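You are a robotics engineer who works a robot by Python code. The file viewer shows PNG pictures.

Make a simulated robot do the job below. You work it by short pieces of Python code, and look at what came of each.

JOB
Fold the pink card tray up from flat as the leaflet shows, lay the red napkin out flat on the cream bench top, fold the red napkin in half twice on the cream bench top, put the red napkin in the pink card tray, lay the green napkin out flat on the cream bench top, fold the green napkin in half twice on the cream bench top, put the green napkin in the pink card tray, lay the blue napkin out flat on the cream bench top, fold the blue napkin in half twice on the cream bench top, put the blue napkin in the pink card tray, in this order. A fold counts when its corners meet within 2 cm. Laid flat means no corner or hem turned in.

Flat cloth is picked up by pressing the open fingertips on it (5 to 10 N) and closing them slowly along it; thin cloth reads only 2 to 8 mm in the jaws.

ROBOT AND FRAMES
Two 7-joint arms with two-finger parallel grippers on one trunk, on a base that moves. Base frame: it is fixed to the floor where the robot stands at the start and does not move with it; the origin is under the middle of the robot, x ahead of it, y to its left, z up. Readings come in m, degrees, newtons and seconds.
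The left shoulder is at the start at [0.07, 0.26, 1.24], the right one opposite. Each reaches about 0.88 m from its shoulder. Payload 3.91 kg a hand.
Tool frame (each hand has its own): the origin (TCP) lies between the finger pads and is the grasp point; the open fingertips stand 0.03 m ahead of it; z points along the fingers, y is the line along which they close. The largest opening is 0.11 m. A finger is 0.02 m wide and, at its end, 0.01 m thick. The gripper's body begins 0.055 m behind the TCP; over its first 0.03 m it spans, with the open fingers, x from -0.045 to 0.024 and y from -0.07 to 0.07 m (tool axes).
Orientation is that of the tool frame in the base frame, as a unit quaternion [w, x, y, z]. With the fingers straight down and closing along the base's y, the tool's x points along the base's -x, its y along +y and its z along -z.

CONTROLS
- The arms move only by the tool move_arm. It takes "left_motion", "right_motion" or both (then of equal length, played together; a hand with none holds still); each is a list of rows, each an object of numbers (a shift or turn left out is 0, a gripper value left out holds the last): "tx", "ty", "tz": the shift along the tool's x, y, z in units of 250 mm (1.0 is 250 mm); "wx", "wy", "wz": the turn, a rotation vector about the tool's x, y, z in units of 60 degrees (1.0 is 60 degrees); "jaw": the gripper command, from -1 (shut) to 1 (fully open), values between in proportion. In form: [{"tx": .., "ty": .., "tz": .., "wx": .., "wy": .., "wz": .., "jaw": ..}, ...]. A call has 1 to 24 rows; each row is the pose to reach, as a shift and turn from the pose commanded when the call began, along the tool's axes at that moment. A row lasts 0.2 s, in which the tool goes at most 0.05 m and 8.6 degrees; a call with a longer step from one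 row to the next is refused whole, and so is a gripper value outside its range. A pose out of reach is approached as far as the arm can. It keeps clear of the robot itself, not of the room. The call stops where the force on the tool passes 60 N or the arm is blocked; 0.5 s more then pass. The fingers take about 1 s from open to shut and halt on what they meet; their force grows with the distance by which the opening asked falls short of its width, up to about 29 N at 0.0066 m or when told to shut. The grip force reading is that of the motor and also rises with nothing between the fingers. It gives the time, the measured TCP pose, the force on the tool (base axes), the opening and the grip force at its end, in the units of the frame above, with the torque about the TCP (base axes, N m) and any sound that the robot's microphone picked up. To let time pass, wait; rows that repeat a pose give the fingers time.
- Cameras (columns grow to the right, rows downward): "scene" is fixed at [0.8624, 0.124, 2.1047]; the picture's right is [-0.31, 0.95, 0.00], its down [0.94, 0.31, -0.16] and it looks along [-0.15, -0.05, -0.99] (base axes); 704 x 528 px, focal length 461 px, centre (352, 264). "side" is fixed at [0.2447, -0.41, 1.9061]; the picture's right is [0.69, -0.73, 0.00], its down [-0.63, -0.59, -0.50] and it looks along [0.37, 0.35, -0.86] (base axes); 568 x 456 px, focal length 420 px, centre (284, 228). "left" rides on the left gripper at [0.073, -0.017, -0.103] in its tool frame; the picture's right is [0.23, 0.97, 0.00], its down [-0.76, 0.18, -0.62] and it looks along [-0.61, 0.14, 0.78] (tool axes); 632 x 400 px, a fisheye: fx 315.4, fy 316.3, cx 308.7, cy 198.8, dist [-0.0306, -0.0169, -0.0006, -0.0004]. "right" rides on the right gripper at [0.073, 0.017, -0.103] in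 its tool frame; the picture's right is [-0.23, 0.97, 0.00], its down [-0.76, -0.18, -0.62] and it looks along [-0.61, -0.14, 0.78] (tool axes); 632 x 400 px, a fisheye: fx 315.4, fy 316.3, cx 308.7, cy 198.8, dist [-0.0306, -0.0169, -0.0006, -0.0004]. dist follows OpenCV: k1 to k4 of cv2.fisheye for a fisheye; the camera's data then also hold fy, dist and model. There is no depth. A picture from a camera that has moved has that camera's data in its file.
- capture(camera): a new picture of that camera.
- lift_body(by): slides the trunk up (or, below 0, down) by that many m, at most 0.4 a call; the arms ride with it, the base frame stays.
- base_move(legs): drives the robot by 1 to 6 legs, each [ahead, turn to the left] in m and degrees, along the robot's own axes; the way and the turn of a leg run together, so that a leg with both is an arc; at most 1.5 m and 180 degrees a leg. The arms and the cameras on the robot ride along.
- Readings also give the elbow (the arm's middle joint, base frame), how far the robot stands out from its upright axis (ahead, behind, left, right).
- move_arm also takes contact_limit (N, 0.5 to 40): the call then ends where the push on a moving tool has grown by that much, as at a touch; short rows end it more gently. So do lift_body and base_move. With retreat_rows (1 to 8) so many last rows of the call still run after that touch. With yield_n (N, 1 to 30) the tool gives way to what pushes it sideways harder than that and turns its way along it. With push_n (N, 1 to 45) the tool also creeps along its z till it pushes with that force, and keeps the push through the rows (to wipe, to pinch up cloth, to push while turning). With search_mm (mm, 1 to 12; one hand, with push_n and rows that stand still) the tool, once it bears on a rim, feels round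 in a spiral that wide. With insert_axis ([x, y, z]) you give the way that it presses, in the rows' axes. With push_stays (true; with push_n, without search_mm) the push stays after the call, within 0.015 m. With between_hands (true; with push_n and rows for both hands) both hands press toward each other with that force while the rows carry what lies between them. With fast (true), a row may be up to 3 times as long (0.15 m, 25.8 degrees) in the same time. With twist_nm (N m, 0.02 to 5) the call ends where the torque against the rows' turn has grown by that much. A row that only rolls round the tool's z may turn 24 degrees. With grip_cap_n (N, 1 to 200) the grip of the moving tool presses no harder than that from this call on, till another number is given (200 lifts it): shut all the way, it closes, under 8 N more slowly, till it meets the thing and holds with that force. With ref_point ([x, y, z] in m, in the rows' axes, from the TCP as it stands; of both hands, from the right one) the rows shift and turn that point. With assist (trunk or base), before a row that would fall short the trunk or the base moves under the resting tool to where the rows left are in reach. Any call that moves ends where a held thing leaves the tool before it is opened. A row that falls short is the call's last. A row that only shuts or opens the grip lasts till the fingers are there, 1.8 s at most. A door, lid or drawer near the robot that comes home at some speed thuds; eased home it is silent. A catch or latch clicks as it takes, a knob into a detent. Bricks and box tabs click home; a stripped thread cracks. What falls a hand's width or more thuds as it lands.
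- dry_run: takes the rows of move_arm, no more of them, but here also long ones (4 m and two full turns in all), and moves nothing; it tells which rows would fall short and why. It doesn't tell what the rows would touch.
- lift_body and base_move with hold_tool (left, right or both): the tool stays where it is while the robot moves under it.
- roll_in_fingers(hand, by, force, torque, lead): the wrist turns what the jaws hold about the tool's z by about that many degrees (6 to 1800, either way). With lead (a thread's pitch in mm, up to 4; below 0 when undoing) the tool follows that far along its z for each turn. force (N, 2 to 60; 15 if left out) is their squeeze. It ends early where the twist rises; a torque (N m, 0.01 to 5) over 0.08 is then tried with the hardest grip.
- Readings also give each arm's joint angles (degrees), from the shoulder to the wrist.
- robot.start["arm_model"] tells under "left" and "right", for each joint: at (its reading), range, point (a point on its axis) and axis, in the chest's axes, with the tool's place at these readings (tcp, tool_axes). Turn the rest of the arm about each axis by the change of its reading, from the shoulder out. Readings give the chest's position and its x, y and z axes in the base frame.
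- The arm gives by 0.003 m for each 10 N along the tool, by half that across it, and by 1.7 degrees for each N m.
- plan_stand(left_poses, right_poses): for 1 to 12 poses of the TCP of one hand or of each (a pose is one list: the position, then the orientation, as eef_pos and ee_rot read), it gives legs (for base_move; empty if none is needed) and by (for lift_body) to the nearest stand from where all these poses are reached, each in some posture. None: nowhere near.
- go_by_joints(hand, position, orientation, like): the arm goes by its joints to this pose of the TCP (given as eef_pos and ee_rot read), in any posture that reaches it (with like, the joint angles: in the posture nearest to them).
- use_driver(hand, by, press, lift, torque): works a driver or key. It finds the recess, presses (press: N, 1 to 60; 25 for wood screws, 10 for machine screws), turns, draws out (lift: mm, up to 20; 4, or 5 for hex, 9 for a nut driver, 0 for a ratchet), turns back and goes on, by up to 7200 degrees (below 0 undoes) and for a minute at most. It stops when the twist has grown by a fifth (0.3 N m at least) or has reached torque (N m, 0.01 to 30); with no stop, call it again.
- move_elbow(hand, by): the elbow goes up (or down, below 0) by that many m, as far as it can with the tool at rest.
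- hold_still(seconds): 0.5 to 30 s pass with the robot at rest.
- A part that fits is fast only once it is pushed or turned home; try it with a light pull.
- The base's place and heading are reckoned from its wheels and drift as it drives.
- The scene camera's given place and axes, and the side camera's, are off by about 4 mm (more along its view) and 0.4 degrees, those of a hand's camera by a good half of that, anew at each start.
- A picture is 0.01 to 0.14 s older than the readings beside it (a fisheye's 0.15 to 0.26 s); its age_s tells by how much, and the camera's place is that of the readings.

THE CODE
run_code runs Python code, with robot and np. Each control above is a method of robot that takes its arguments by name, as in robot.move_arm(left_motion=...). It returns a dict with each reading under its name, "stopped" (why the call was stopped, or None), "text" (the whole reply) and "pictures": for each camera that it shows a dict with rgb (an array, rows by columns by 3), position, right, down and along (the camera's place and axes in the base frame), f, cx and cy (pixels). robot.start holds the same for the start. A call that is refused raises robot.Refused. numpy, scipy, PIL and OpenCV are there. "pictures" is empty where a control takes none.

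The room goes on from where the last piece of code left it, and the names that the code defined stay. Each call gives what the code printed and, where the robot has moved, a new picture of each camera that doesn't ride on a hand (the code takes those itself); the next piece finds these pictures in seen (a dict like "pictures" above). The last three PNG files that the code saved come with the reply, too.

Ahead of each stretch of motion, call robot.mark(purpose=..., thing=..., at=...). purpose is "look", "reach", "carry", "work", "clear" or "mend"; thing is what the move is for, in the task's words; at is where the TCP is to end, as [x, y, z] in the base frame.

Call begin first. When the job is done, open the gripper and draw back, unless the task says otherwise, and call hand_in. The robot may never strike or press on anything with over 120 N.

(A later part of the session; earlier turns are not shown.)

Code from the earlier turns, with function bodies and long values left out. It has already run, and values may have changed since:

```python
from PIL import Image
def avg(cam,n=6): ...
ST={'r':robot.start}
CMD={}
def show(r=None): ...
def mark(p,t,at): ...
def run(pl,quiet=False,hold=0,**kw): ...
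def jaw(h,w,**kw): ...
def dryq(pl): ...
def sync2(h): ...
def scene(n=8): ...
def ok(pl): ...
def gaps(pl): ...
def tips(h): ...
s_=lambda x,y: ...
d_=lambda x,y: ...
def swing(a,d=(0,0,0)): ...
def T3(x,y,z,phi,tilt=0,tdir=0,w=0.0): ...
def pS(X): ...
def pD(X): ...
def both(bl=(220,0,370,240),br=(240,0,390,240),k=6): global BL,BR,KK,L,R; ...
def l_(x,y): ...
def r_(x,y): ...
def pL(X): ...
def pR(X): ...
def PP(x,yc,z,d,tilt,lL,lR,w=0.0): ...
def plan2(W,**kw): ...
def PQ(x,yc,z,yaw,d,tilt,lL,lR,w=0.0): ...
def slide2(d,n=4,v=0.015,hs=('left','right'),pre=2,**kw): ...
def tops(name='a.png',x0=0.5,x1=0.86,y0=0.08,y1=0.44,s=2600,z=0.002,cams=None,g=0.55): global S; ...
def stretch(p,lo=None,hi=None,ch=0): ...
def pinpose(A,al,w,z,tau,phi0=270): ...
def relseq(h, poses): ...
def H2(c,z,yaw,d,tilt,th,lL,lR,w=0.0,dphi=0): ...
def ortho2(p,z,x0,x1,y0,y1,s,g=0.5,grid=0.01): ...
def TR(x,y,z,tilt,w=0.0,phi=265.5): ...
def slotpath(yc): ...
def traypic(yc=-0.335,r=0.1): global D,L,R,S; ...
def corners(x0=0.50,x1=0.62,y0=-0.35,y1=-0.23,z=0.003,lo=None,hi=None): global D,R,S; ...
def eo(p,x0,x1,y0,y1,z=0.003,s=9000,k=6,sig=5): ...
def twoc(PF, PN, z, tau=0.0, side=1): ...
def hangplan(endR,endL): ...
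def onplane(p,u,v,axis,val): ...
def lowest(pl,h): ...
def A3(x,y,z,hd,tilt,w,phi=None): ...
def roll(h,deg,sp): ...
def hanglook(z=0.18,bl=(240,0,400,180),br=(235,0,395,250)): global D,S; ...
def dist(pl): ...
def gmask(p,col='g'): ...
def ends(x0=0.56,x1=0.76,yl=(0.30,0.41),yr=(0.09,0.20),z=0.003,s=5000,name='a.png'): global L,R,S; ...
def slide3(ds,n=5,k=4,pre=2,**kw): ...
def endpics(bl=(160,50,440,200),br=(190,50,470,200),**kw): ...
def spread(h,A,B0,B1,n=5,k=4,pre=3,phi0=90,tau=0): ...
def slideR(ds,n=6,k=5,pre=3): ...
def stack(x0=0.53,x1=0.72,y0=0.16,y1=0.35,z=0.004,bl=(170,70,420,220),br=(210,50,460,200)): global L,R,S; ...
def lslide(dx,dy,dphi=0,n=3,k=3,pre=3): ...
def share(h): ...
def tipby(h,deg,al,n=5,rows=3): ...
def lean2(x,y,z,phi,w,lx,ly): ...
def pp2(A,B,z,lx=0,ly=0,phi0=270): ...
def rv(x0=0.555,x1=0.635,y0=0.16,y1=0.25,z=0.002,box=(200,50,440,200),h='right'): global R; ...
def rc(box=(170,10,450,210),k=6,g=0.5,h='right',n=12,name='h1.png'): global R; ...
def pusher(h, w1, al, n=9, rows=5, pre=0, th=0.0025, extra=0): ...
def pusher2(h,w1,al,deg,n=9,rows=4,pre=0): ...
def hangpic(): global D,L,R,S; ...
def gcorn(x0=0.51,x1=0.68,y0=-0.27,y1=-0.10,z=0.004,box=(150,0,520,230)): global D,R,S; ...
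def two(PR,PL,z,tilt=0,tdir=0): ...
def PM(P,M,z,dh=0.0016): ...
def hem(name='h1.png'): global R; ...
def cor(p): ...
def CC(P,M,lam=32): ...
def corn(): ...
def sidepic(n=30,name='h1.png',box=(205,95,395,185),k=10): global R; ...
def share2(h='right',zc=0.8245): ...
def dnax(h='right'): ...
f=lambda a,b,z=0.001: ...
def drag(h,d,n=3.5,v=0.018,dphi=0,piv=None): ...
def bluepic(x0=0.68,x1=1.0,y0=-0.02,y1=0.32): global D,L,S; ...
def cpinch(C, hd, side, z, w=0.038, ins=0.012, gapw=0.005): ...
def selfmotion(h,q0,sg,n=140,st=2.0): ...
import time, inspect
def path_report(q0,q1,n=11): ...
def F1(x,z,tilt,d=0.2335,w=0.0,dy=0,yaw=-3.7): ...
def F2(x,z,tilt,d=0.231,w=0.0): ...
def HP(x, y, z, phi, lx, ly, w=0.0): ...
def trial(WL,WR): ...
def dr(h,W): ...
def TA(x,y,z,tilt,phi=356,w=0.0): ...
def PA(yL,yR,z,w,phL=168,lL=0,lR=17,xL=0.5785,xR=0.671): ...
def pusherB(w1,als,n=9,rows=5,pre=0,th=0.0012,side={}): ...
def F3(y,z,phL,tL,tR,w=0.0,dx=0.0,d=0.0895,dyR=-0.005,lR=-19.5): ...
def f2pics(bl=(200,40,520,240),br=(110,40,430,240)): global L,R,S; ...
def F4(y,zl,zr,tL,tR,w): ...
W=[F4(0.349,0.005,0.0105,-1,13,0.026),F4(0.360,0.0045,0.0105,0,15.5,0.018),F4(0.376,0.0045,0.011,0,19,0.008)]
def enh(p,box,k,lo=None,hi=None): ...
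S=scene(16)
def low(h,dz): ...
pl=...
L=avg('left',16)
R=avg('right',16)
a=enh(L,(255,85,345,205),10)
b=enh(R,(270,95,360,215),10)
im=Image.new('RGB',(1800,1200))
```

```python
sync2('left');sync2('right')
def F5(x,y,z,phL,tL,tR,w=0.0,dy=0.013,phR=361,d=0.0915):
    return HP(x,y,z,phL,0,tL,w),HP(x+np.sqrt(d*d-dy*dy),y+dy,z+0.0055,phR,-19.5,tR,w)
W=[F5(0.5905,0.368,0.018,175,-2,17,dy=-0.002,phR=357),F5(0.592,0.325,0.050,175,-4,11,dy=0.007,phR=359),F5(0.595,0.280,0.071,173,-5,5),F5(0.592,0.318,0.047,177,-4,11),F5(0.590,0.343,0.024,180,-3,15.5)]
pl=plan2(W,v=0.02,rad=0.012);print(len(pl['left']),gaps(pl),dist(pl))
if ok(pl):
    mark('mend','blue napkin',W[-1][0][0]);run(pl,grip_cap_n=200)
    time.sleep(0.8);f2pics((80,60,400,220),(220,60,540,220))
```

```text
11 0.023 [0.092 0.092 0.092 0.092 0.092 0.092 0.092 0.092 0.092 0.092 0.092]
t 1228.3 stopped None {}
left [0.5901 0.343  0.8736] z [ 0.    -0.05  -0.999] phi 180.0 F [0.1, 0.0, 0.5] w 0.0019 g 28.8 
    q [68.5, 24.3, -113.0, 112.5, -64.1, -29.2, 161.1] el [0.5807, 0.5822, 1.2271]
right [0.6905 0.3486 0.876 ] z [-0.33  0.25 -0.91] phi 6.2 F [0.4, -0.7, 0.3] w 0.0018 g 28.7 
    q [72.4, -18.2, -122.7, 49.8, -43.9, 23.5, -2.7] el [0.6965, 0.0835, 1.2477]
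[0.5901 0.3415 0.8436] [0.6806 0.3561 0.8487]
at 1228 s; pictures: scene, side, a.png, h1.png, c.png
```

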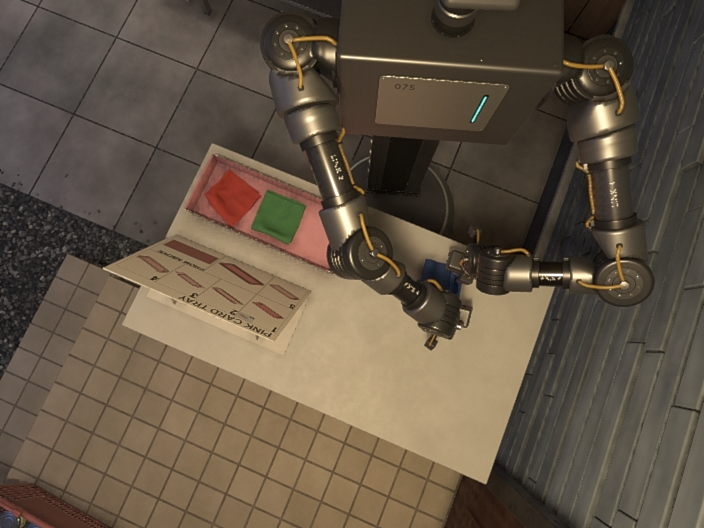

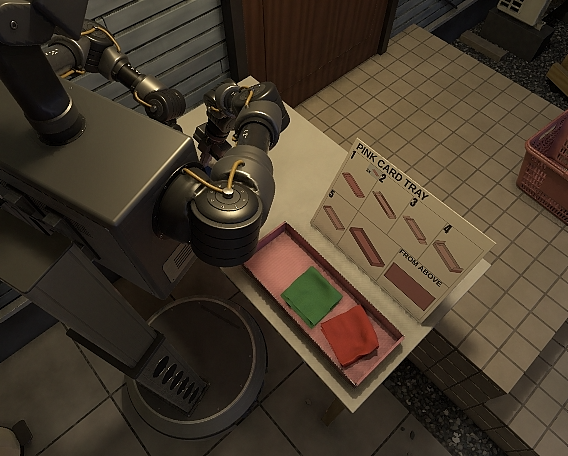

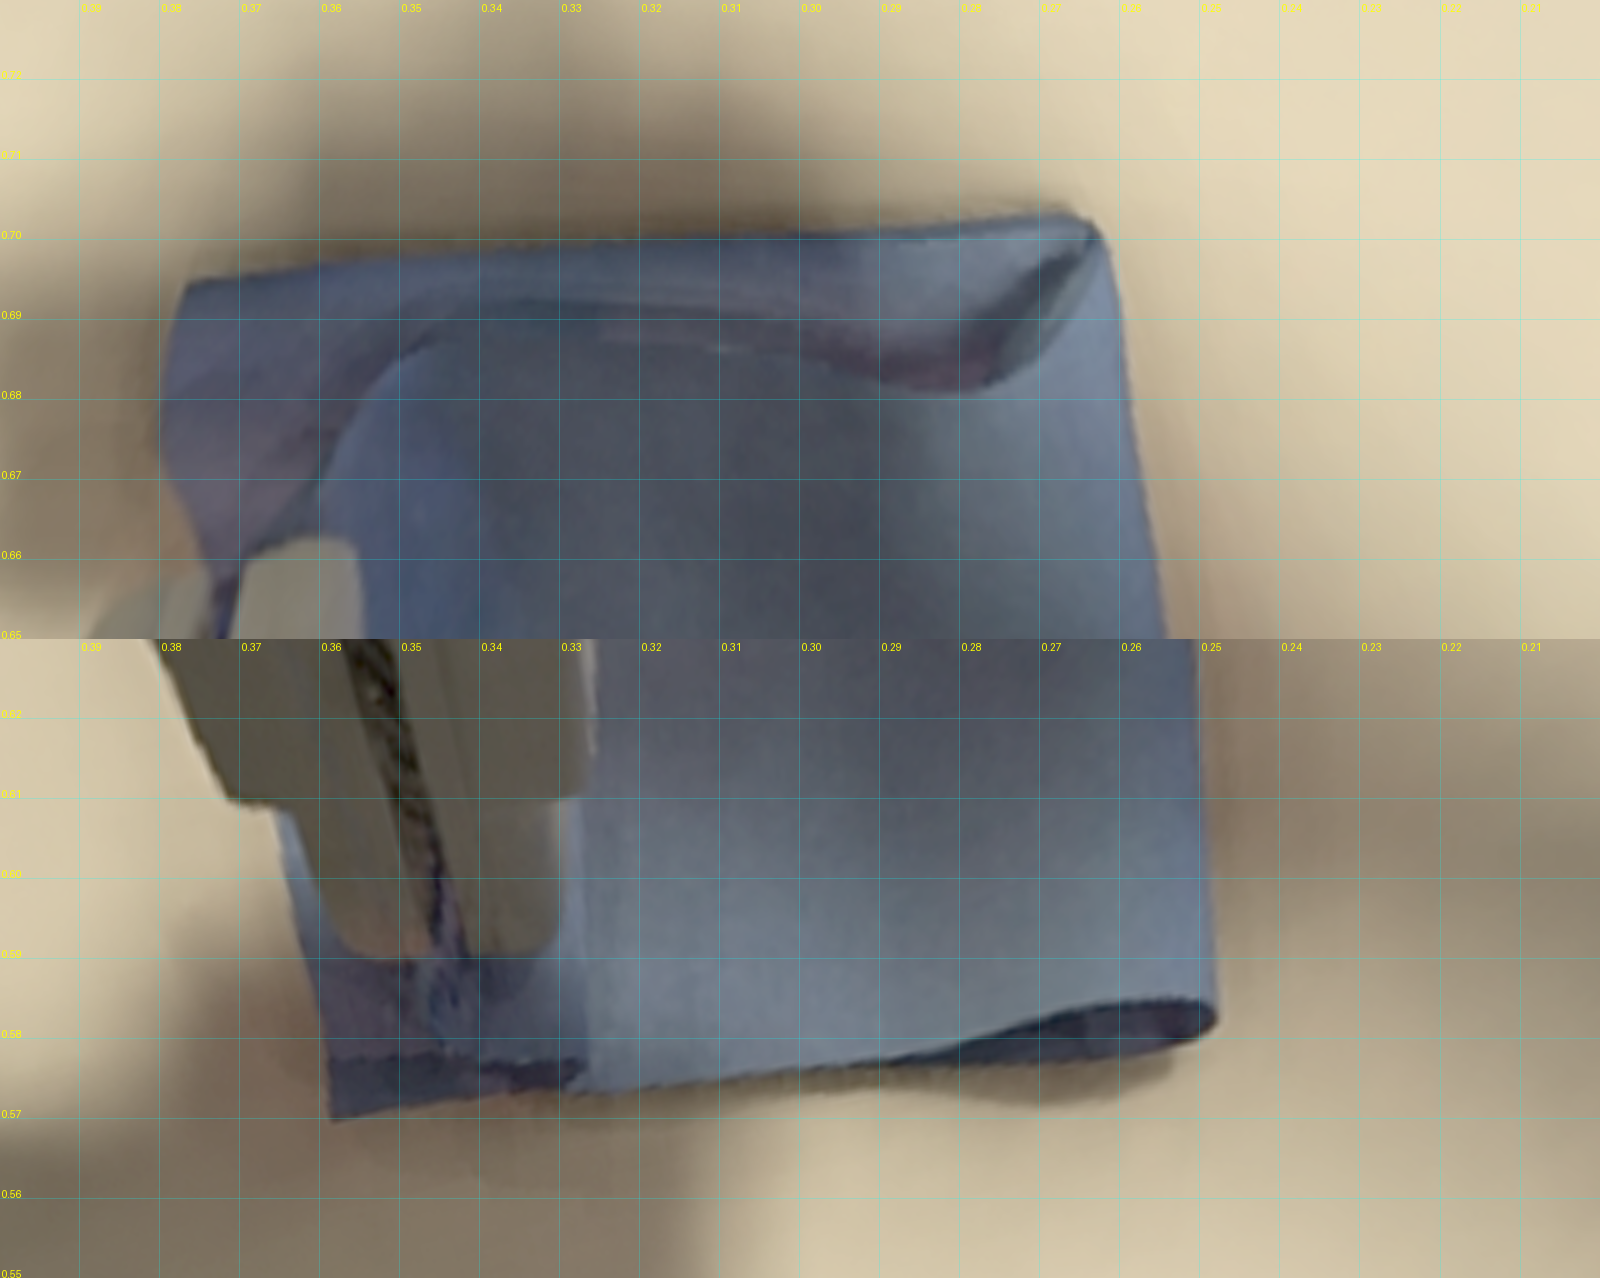

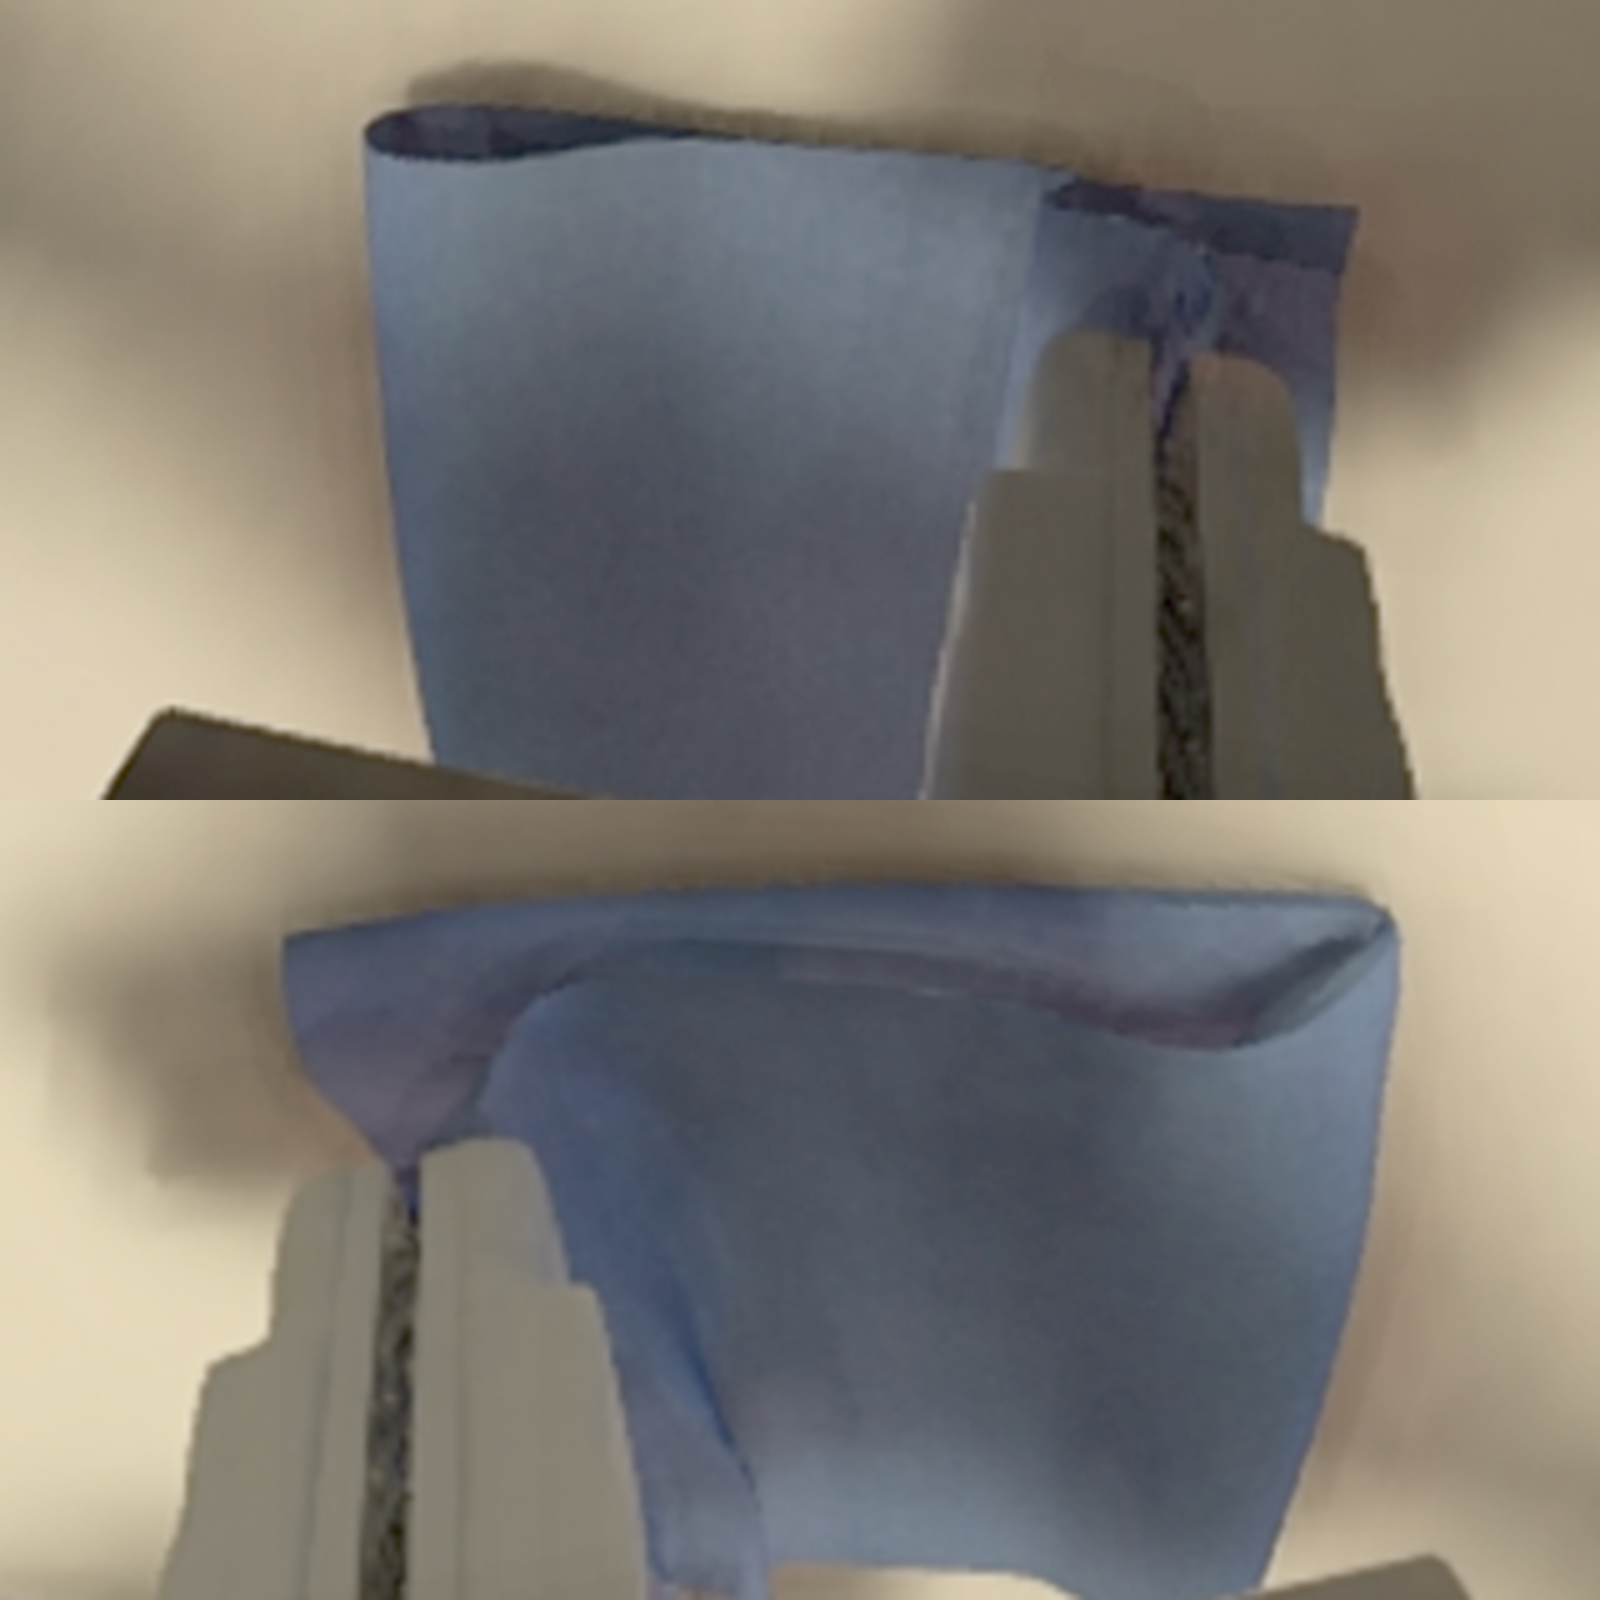

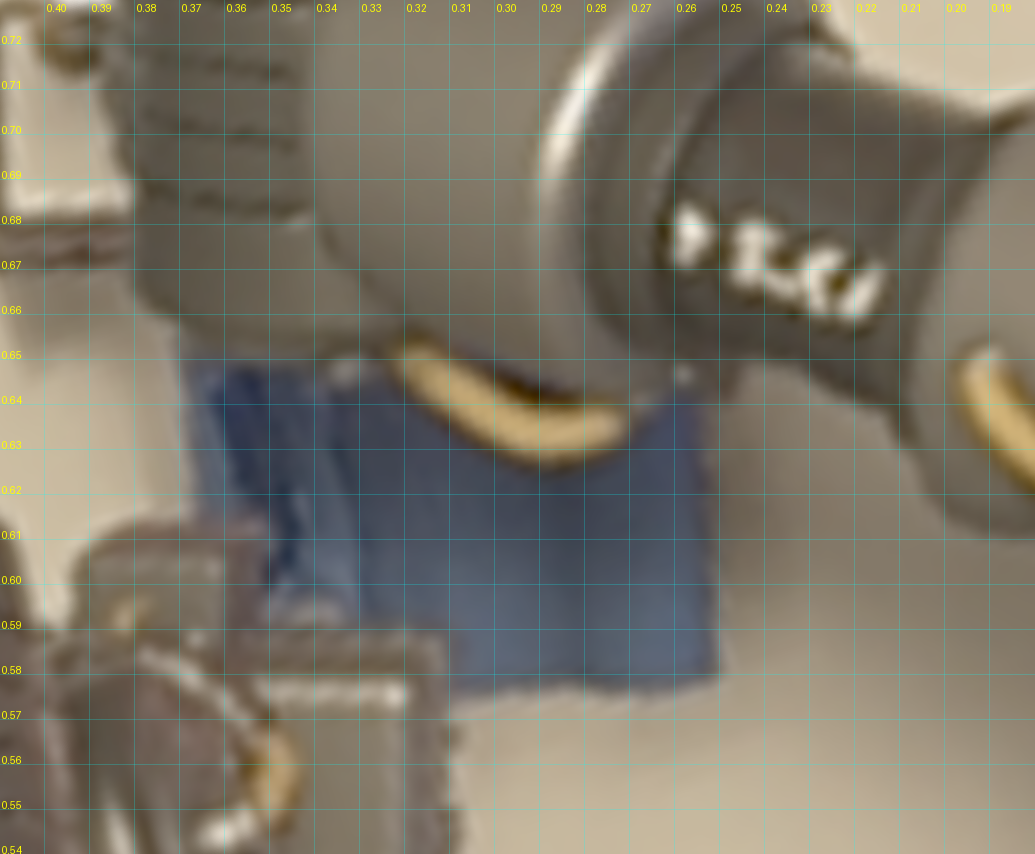

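```python
def F6(y,z,phL,tL,tR,lR=-21.5,phR=360,w=0.0,dx=0):
    x=0.590+(0.35-y)*0.085+dx;dy=0.013;d=0.0915
    return HP(x,y,z,phL,0,tL,w),HP(x+np.sqrt(d*d-dy*dy),y+dy,z+0.005,phR,lR,tR,w)
W=[F6(0.318,0.058,176,-4,11,-20,361),F6(0.265,0.100,170,-4,5),F6(0.222,0.100,168,-2,3),F6(0.180,0.064,168,0,3),F6(0.208,0.090,168,-2,3),F6(0.236,0.113,168,-4,3),F6(0.280,0.080,172,-5,5),F6(0.318,0.046,177,-4,11,-20,361),F6(0.338,0.028,180,-3,15,-19.5,361)]
pl=plan2(W,v=0.022,rad=0.012);print(len(pl['left']),gaps(pl),dist(pl).max(),dryq(pl)[:300])
if ok(pl) and gaps(pl)>=0.018:
    mark('mend','blue napkin',W[-1][0][0]);run(pl)
    time.sleep(0.8);f2pics((80,60,400,220),(220,60,540,220))
```

```text
20 0.021 0.092 left hand would fall short: row 7, 8, 12 (row 7: joint 5, 7 at its end (1 is at the shoulder); short by 0.011 m and 1.0 degrees; another posture of the arm reaches the last pose; with assist the robot looks for a place from which the rows are in reach)
NOT OK left hand would fall short: row 7, 8, 12 (row 7: joint 5, 7 at its end (1 is at the shoulder); short by 0.011 m and 1.0 degrees; another posture of the arm reaches the last pose; with assist the robot looks for a place from which the rows are in reach) 0.58
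at 1228 s; pictures: scene, side
```

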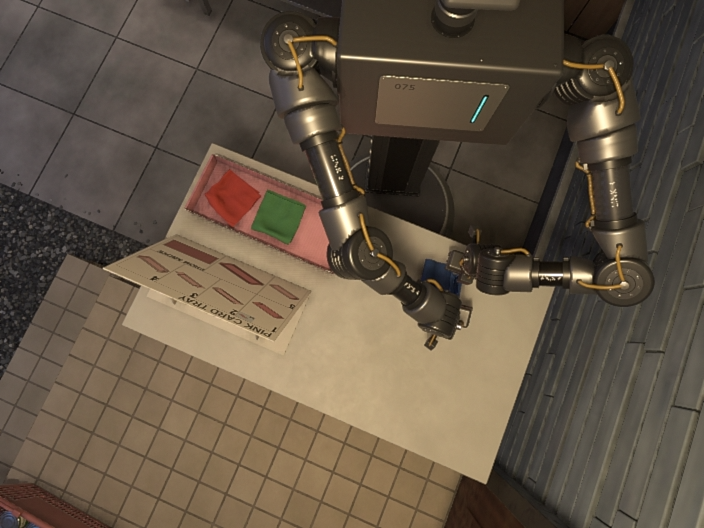

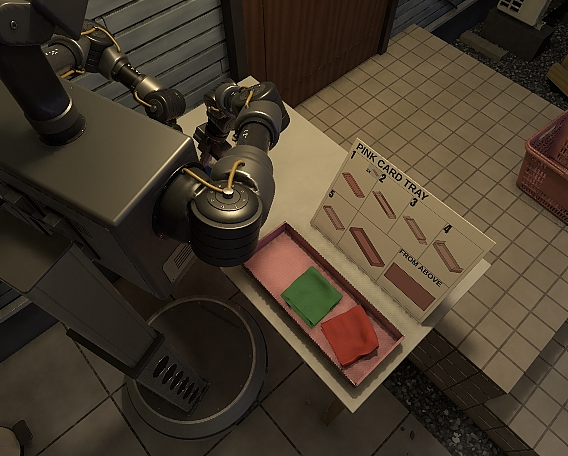

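```python
W=[F6(0.318,0.058,175,-4,11,-20.5,361),F6(0.265,0.100,167,-5,5,-22.5,359),F6(0.222,0.100,164,-5,3,-23,358),F6(0.180,0.064,164,-3,3,-23,358),F6(0.208,0.090,164,-5,3,-23,358),F6(0.236,0.113,164,-6,3,-23,358),F6(0.280,0.080,170,-5,5,-22,359),F6(0.318,0.046,177,-4,11,-20,361),F6(0.338,0.028,180,-3,15,-19.5,361)]
pl=plan2(W,v=0.022,rad=0.012);print(len(pl['left']),gaps(pl),dist(pl).max())
if ok(pl) and gaps(pl)>=0.018:
    mark('mend','blue napkin',W[-1][0][0]);run(pl)
    time.sleep(0.8);f2pics((80,60,400,220),(220,60,540,220))
```

```text
20 0.022 0.092
t 1232.7 stopped None {}
left [0.591  0.34   0.8779] z [ 0.002 -0.056 -0.998] phi 179.9 F [-0.4, -0.2, -0.4] w 0.0019 g 29.0 
    q [70.1, 23.3, -114.6, 113.3, -63.1, -28.5, 162.7] el [0.5872, 0.575, 1.2272]
right [0.6935 0.3449 0.8813] z [-0.332  0.241 -0.912] phi 6.0 F [-0.6, 0.7, -0.2] w 0.0018 g 28.6 
    q [73.0, -17.4, -121.7, 51.1, -45.3, 23.0, -3.0] el [0.7051, 0.0802, 1.2487]
[0.5911 0.3383 0.8479] [0.6835 0.3521 0.8539]
at 1233 s; pictures: scene, side, a.png, h1.png, c.png
```

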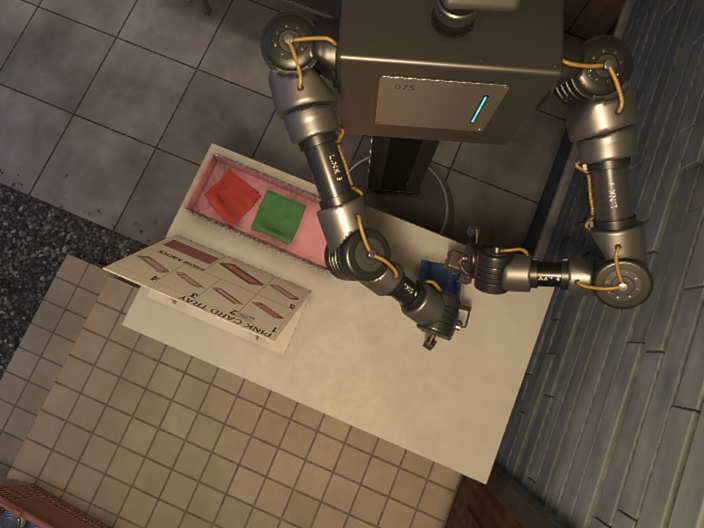

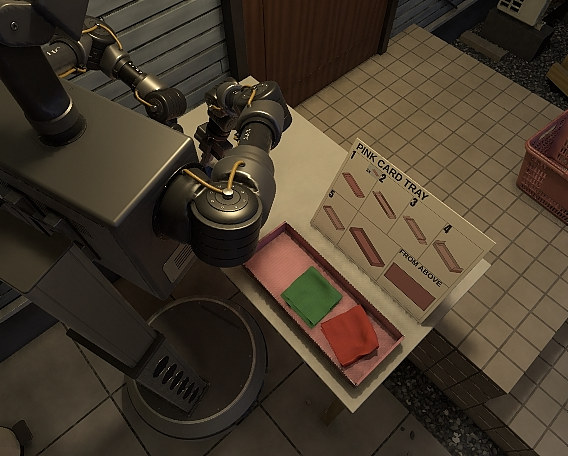

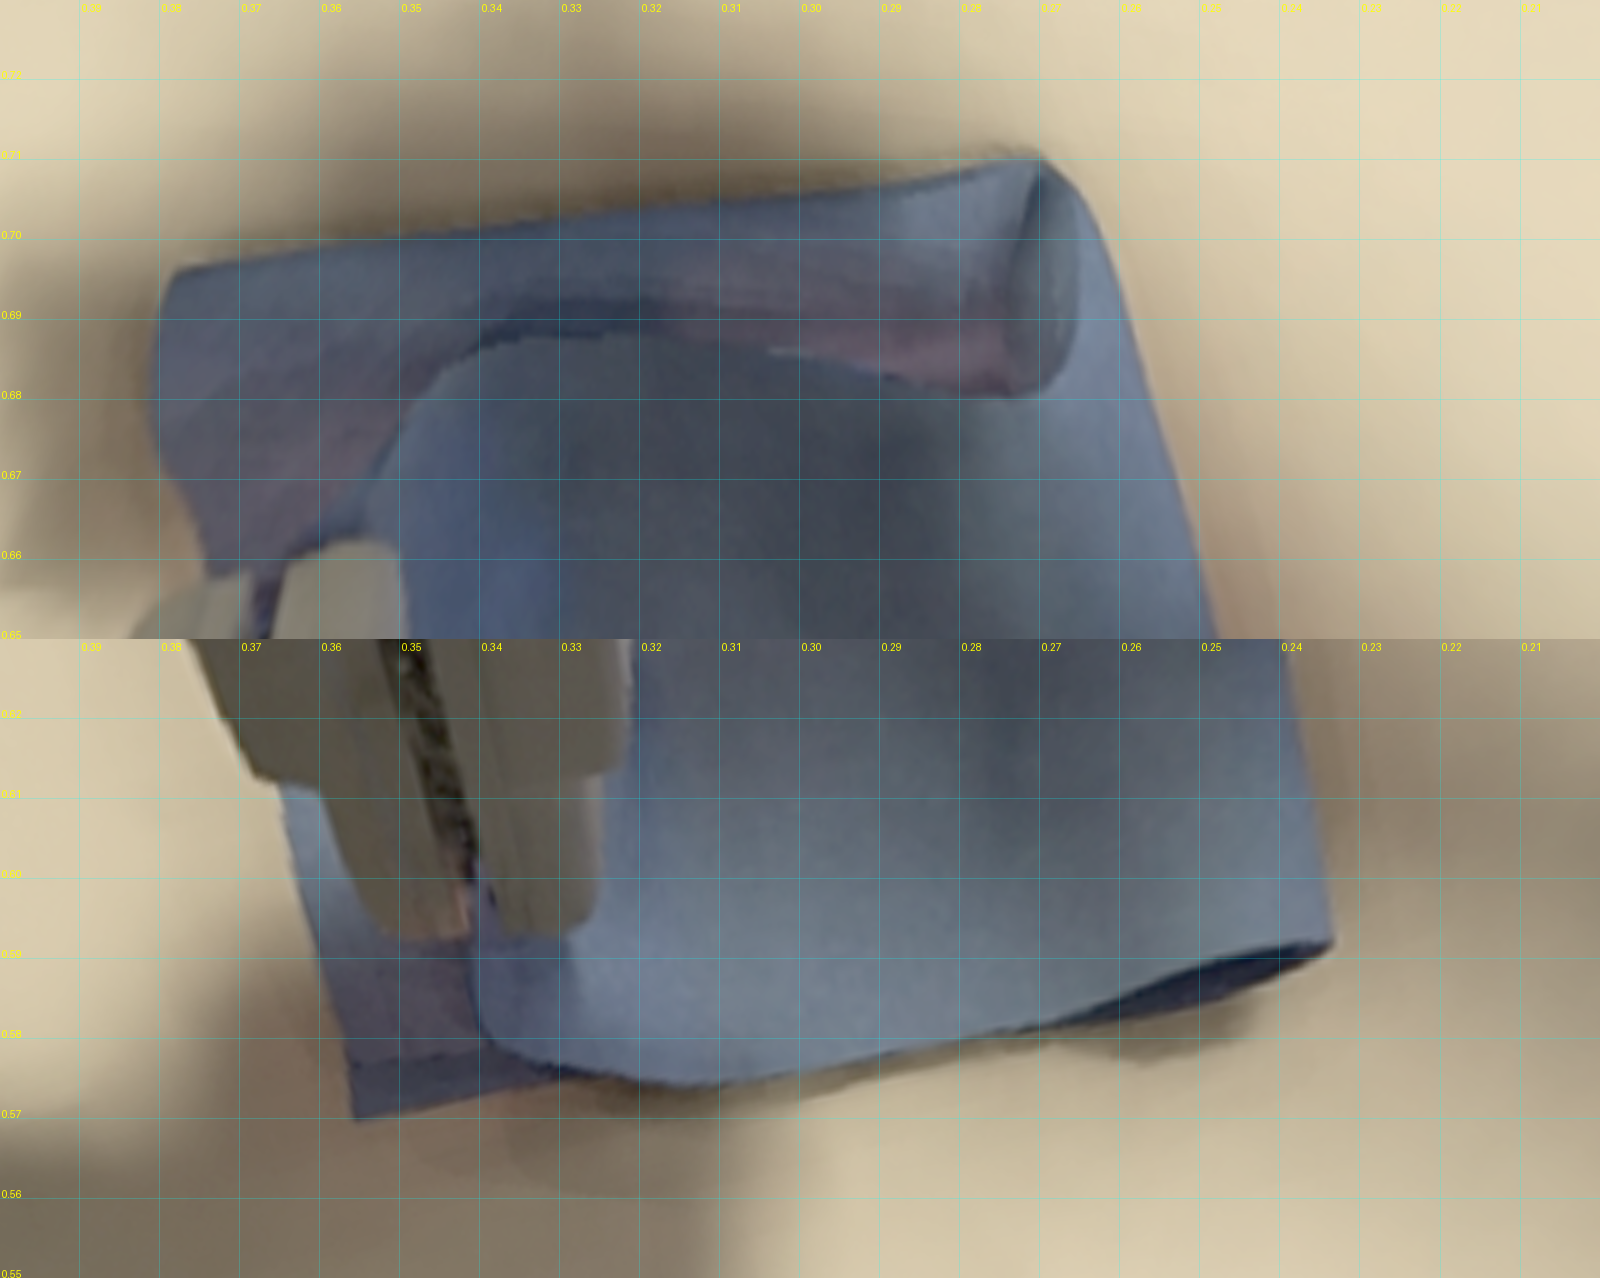

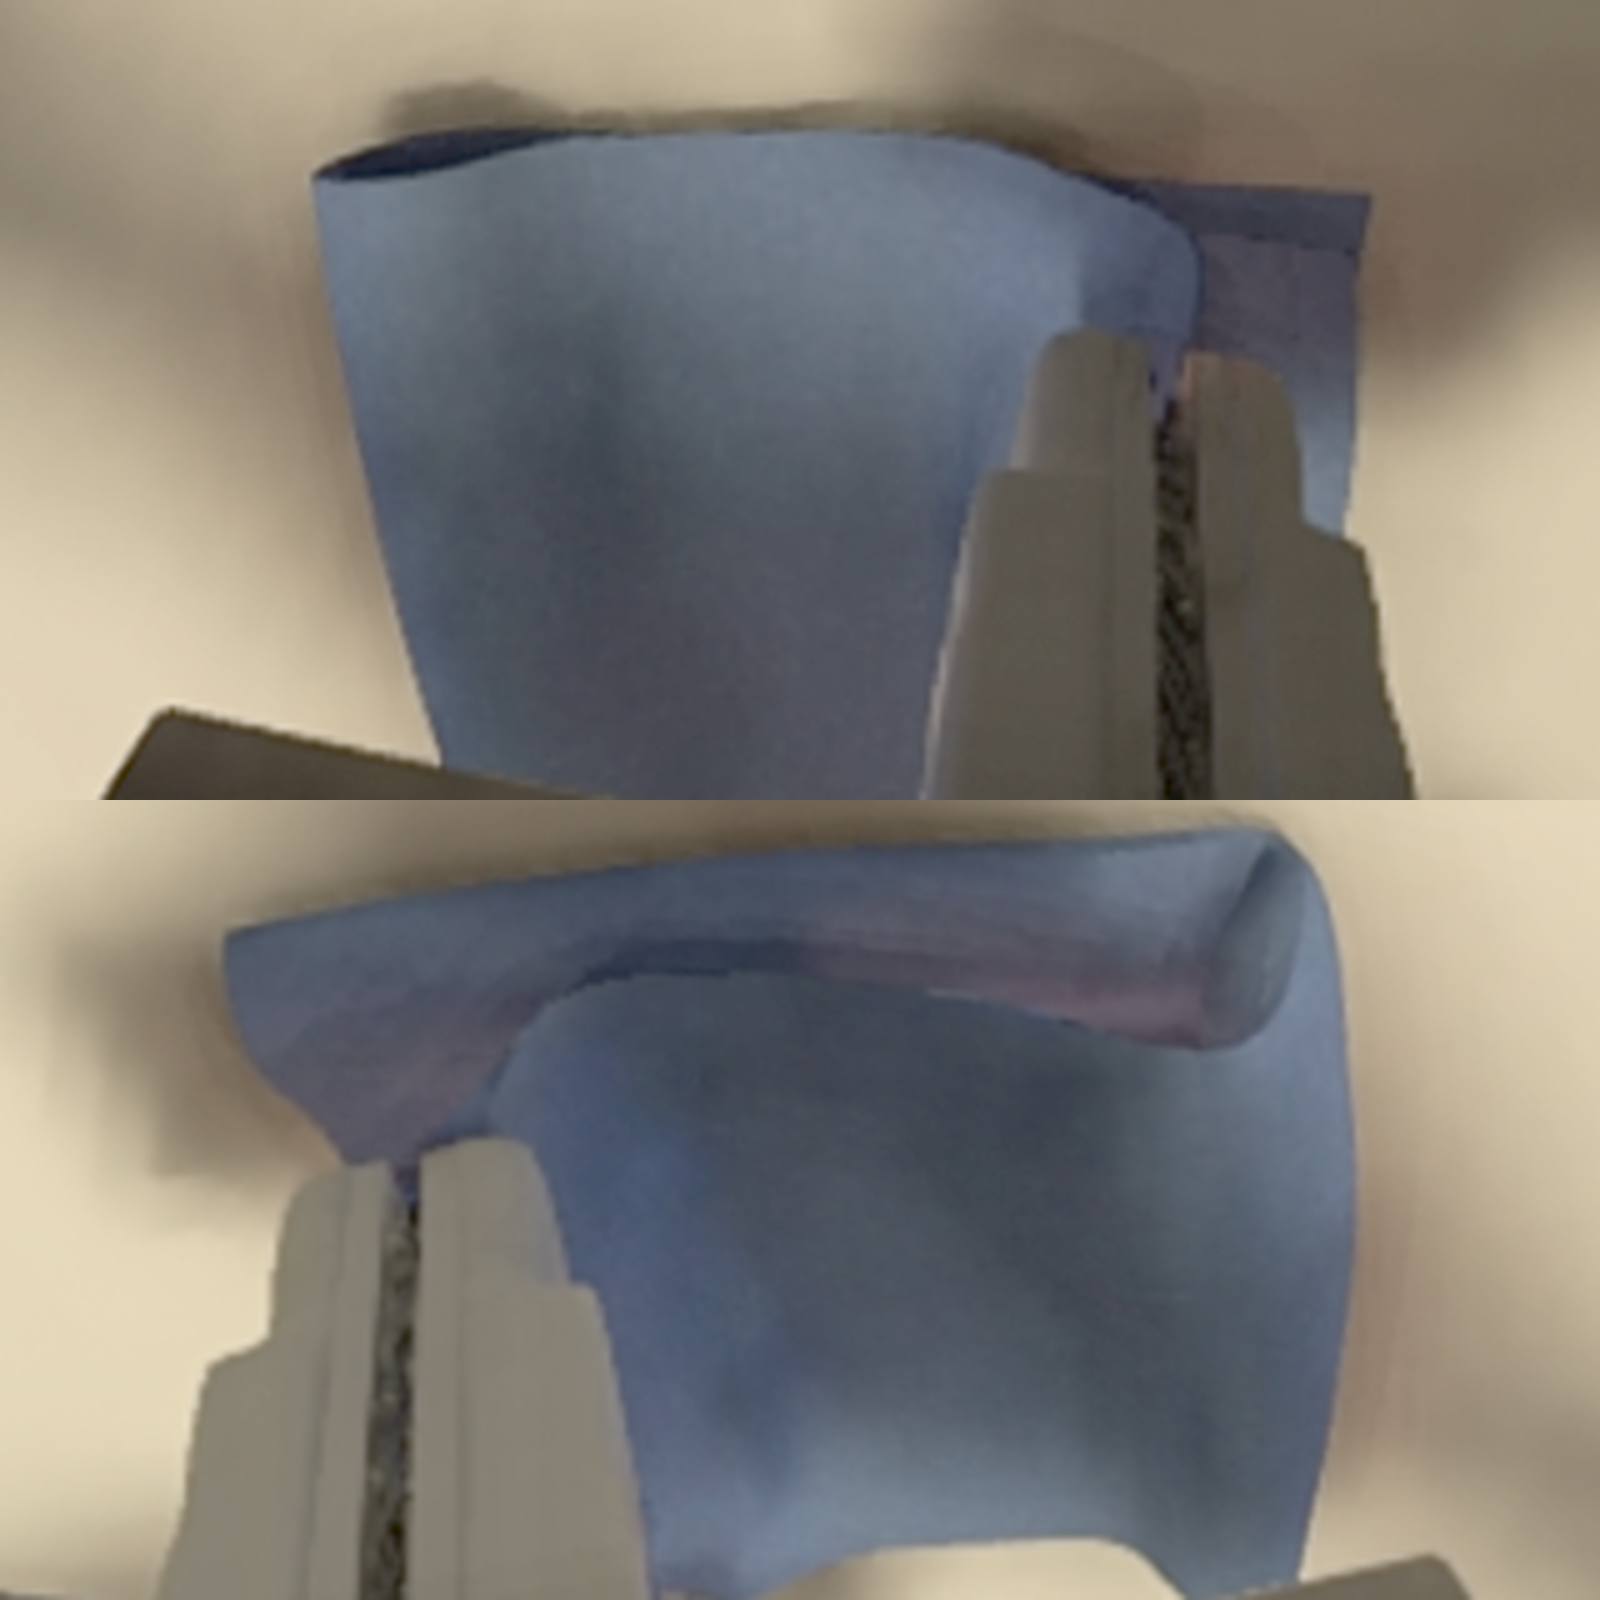

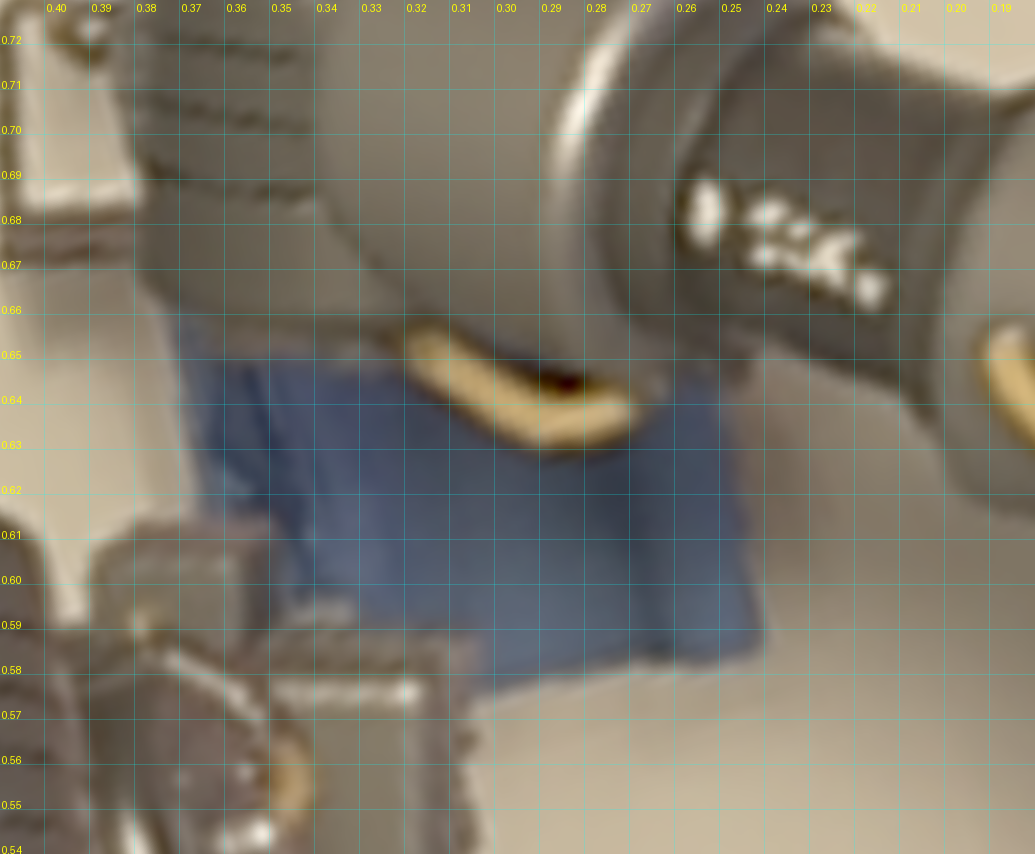

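```python
def F7(y,z,tL,tR,w=0.0,dy=0.022,dzR=0.0075):
    x=0.5888+(0.353-y)*0.14;d=0.0912
    return HP(x,y,z,183,0,tL,w),HP(x+np.sqrt(d*d-dy*dy),y+dy,z+dzR,364,-19.5,tR,w)
W=[F7(0.348,0.017,-4,17.5,dy=0.019),F7(0.3535,0.009,-5,19.5)]
pl=plan2(W,v=0.008,rad=0.005);print(gaps(pl))
if ok(pl):
    mark('mend','blue napkin',W[-1][0][0]);run(pl,quiet=True)
    print(tips('left'),tips('right'))
    W=[F7(0.362,0.0095,-5,22,0.02,dzR=0.0105),F7(0.364,0.0095,-5,23,0.026,dzR=0.012)]
    pl=plan2(W,v=0.006,vj=0.01,ease=False)
    if ok(pl):
        mark('clear','blue napkin',W[-1][0][0]);run(pl)
    time.sleep(1.0);f2pics((80,70,400,230),(230,70,550,230))
```

```text
0.027
[0.5886 0.353  0.8284] [0.6766 0.3761 0.8374]
t 1235.2 stopped None {}
left [0.5865 0.3658 0.8589] z [ 0.002 -0.086 -0.996] phi -177.1 F [0.8, -0.3, 0.2] w 0.0259 g 0.1 
    q [67.5, 29.2, -114.3, 111.4, -57.8, -28.8, 155.8] el [0.5608, 0.6046, 1.2205]
right [0.686  0.3738 0.8679] z [-0.332  0.366 -0.869] phi 11.6 F [0.3, 0.3, 0.6] w 0.0258 g 0.0 
    q [69.4, -18.0, -121.4, 47.6, -37.6, 22.2, -8.5] el [0.6932, 0.082, 1.225]
[0.5866 0.3632 0.829 ] [0.6761 0.3848 0.8418]
at 1235 s; pictures: scene, side, a.png, h1.png, c.png
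```

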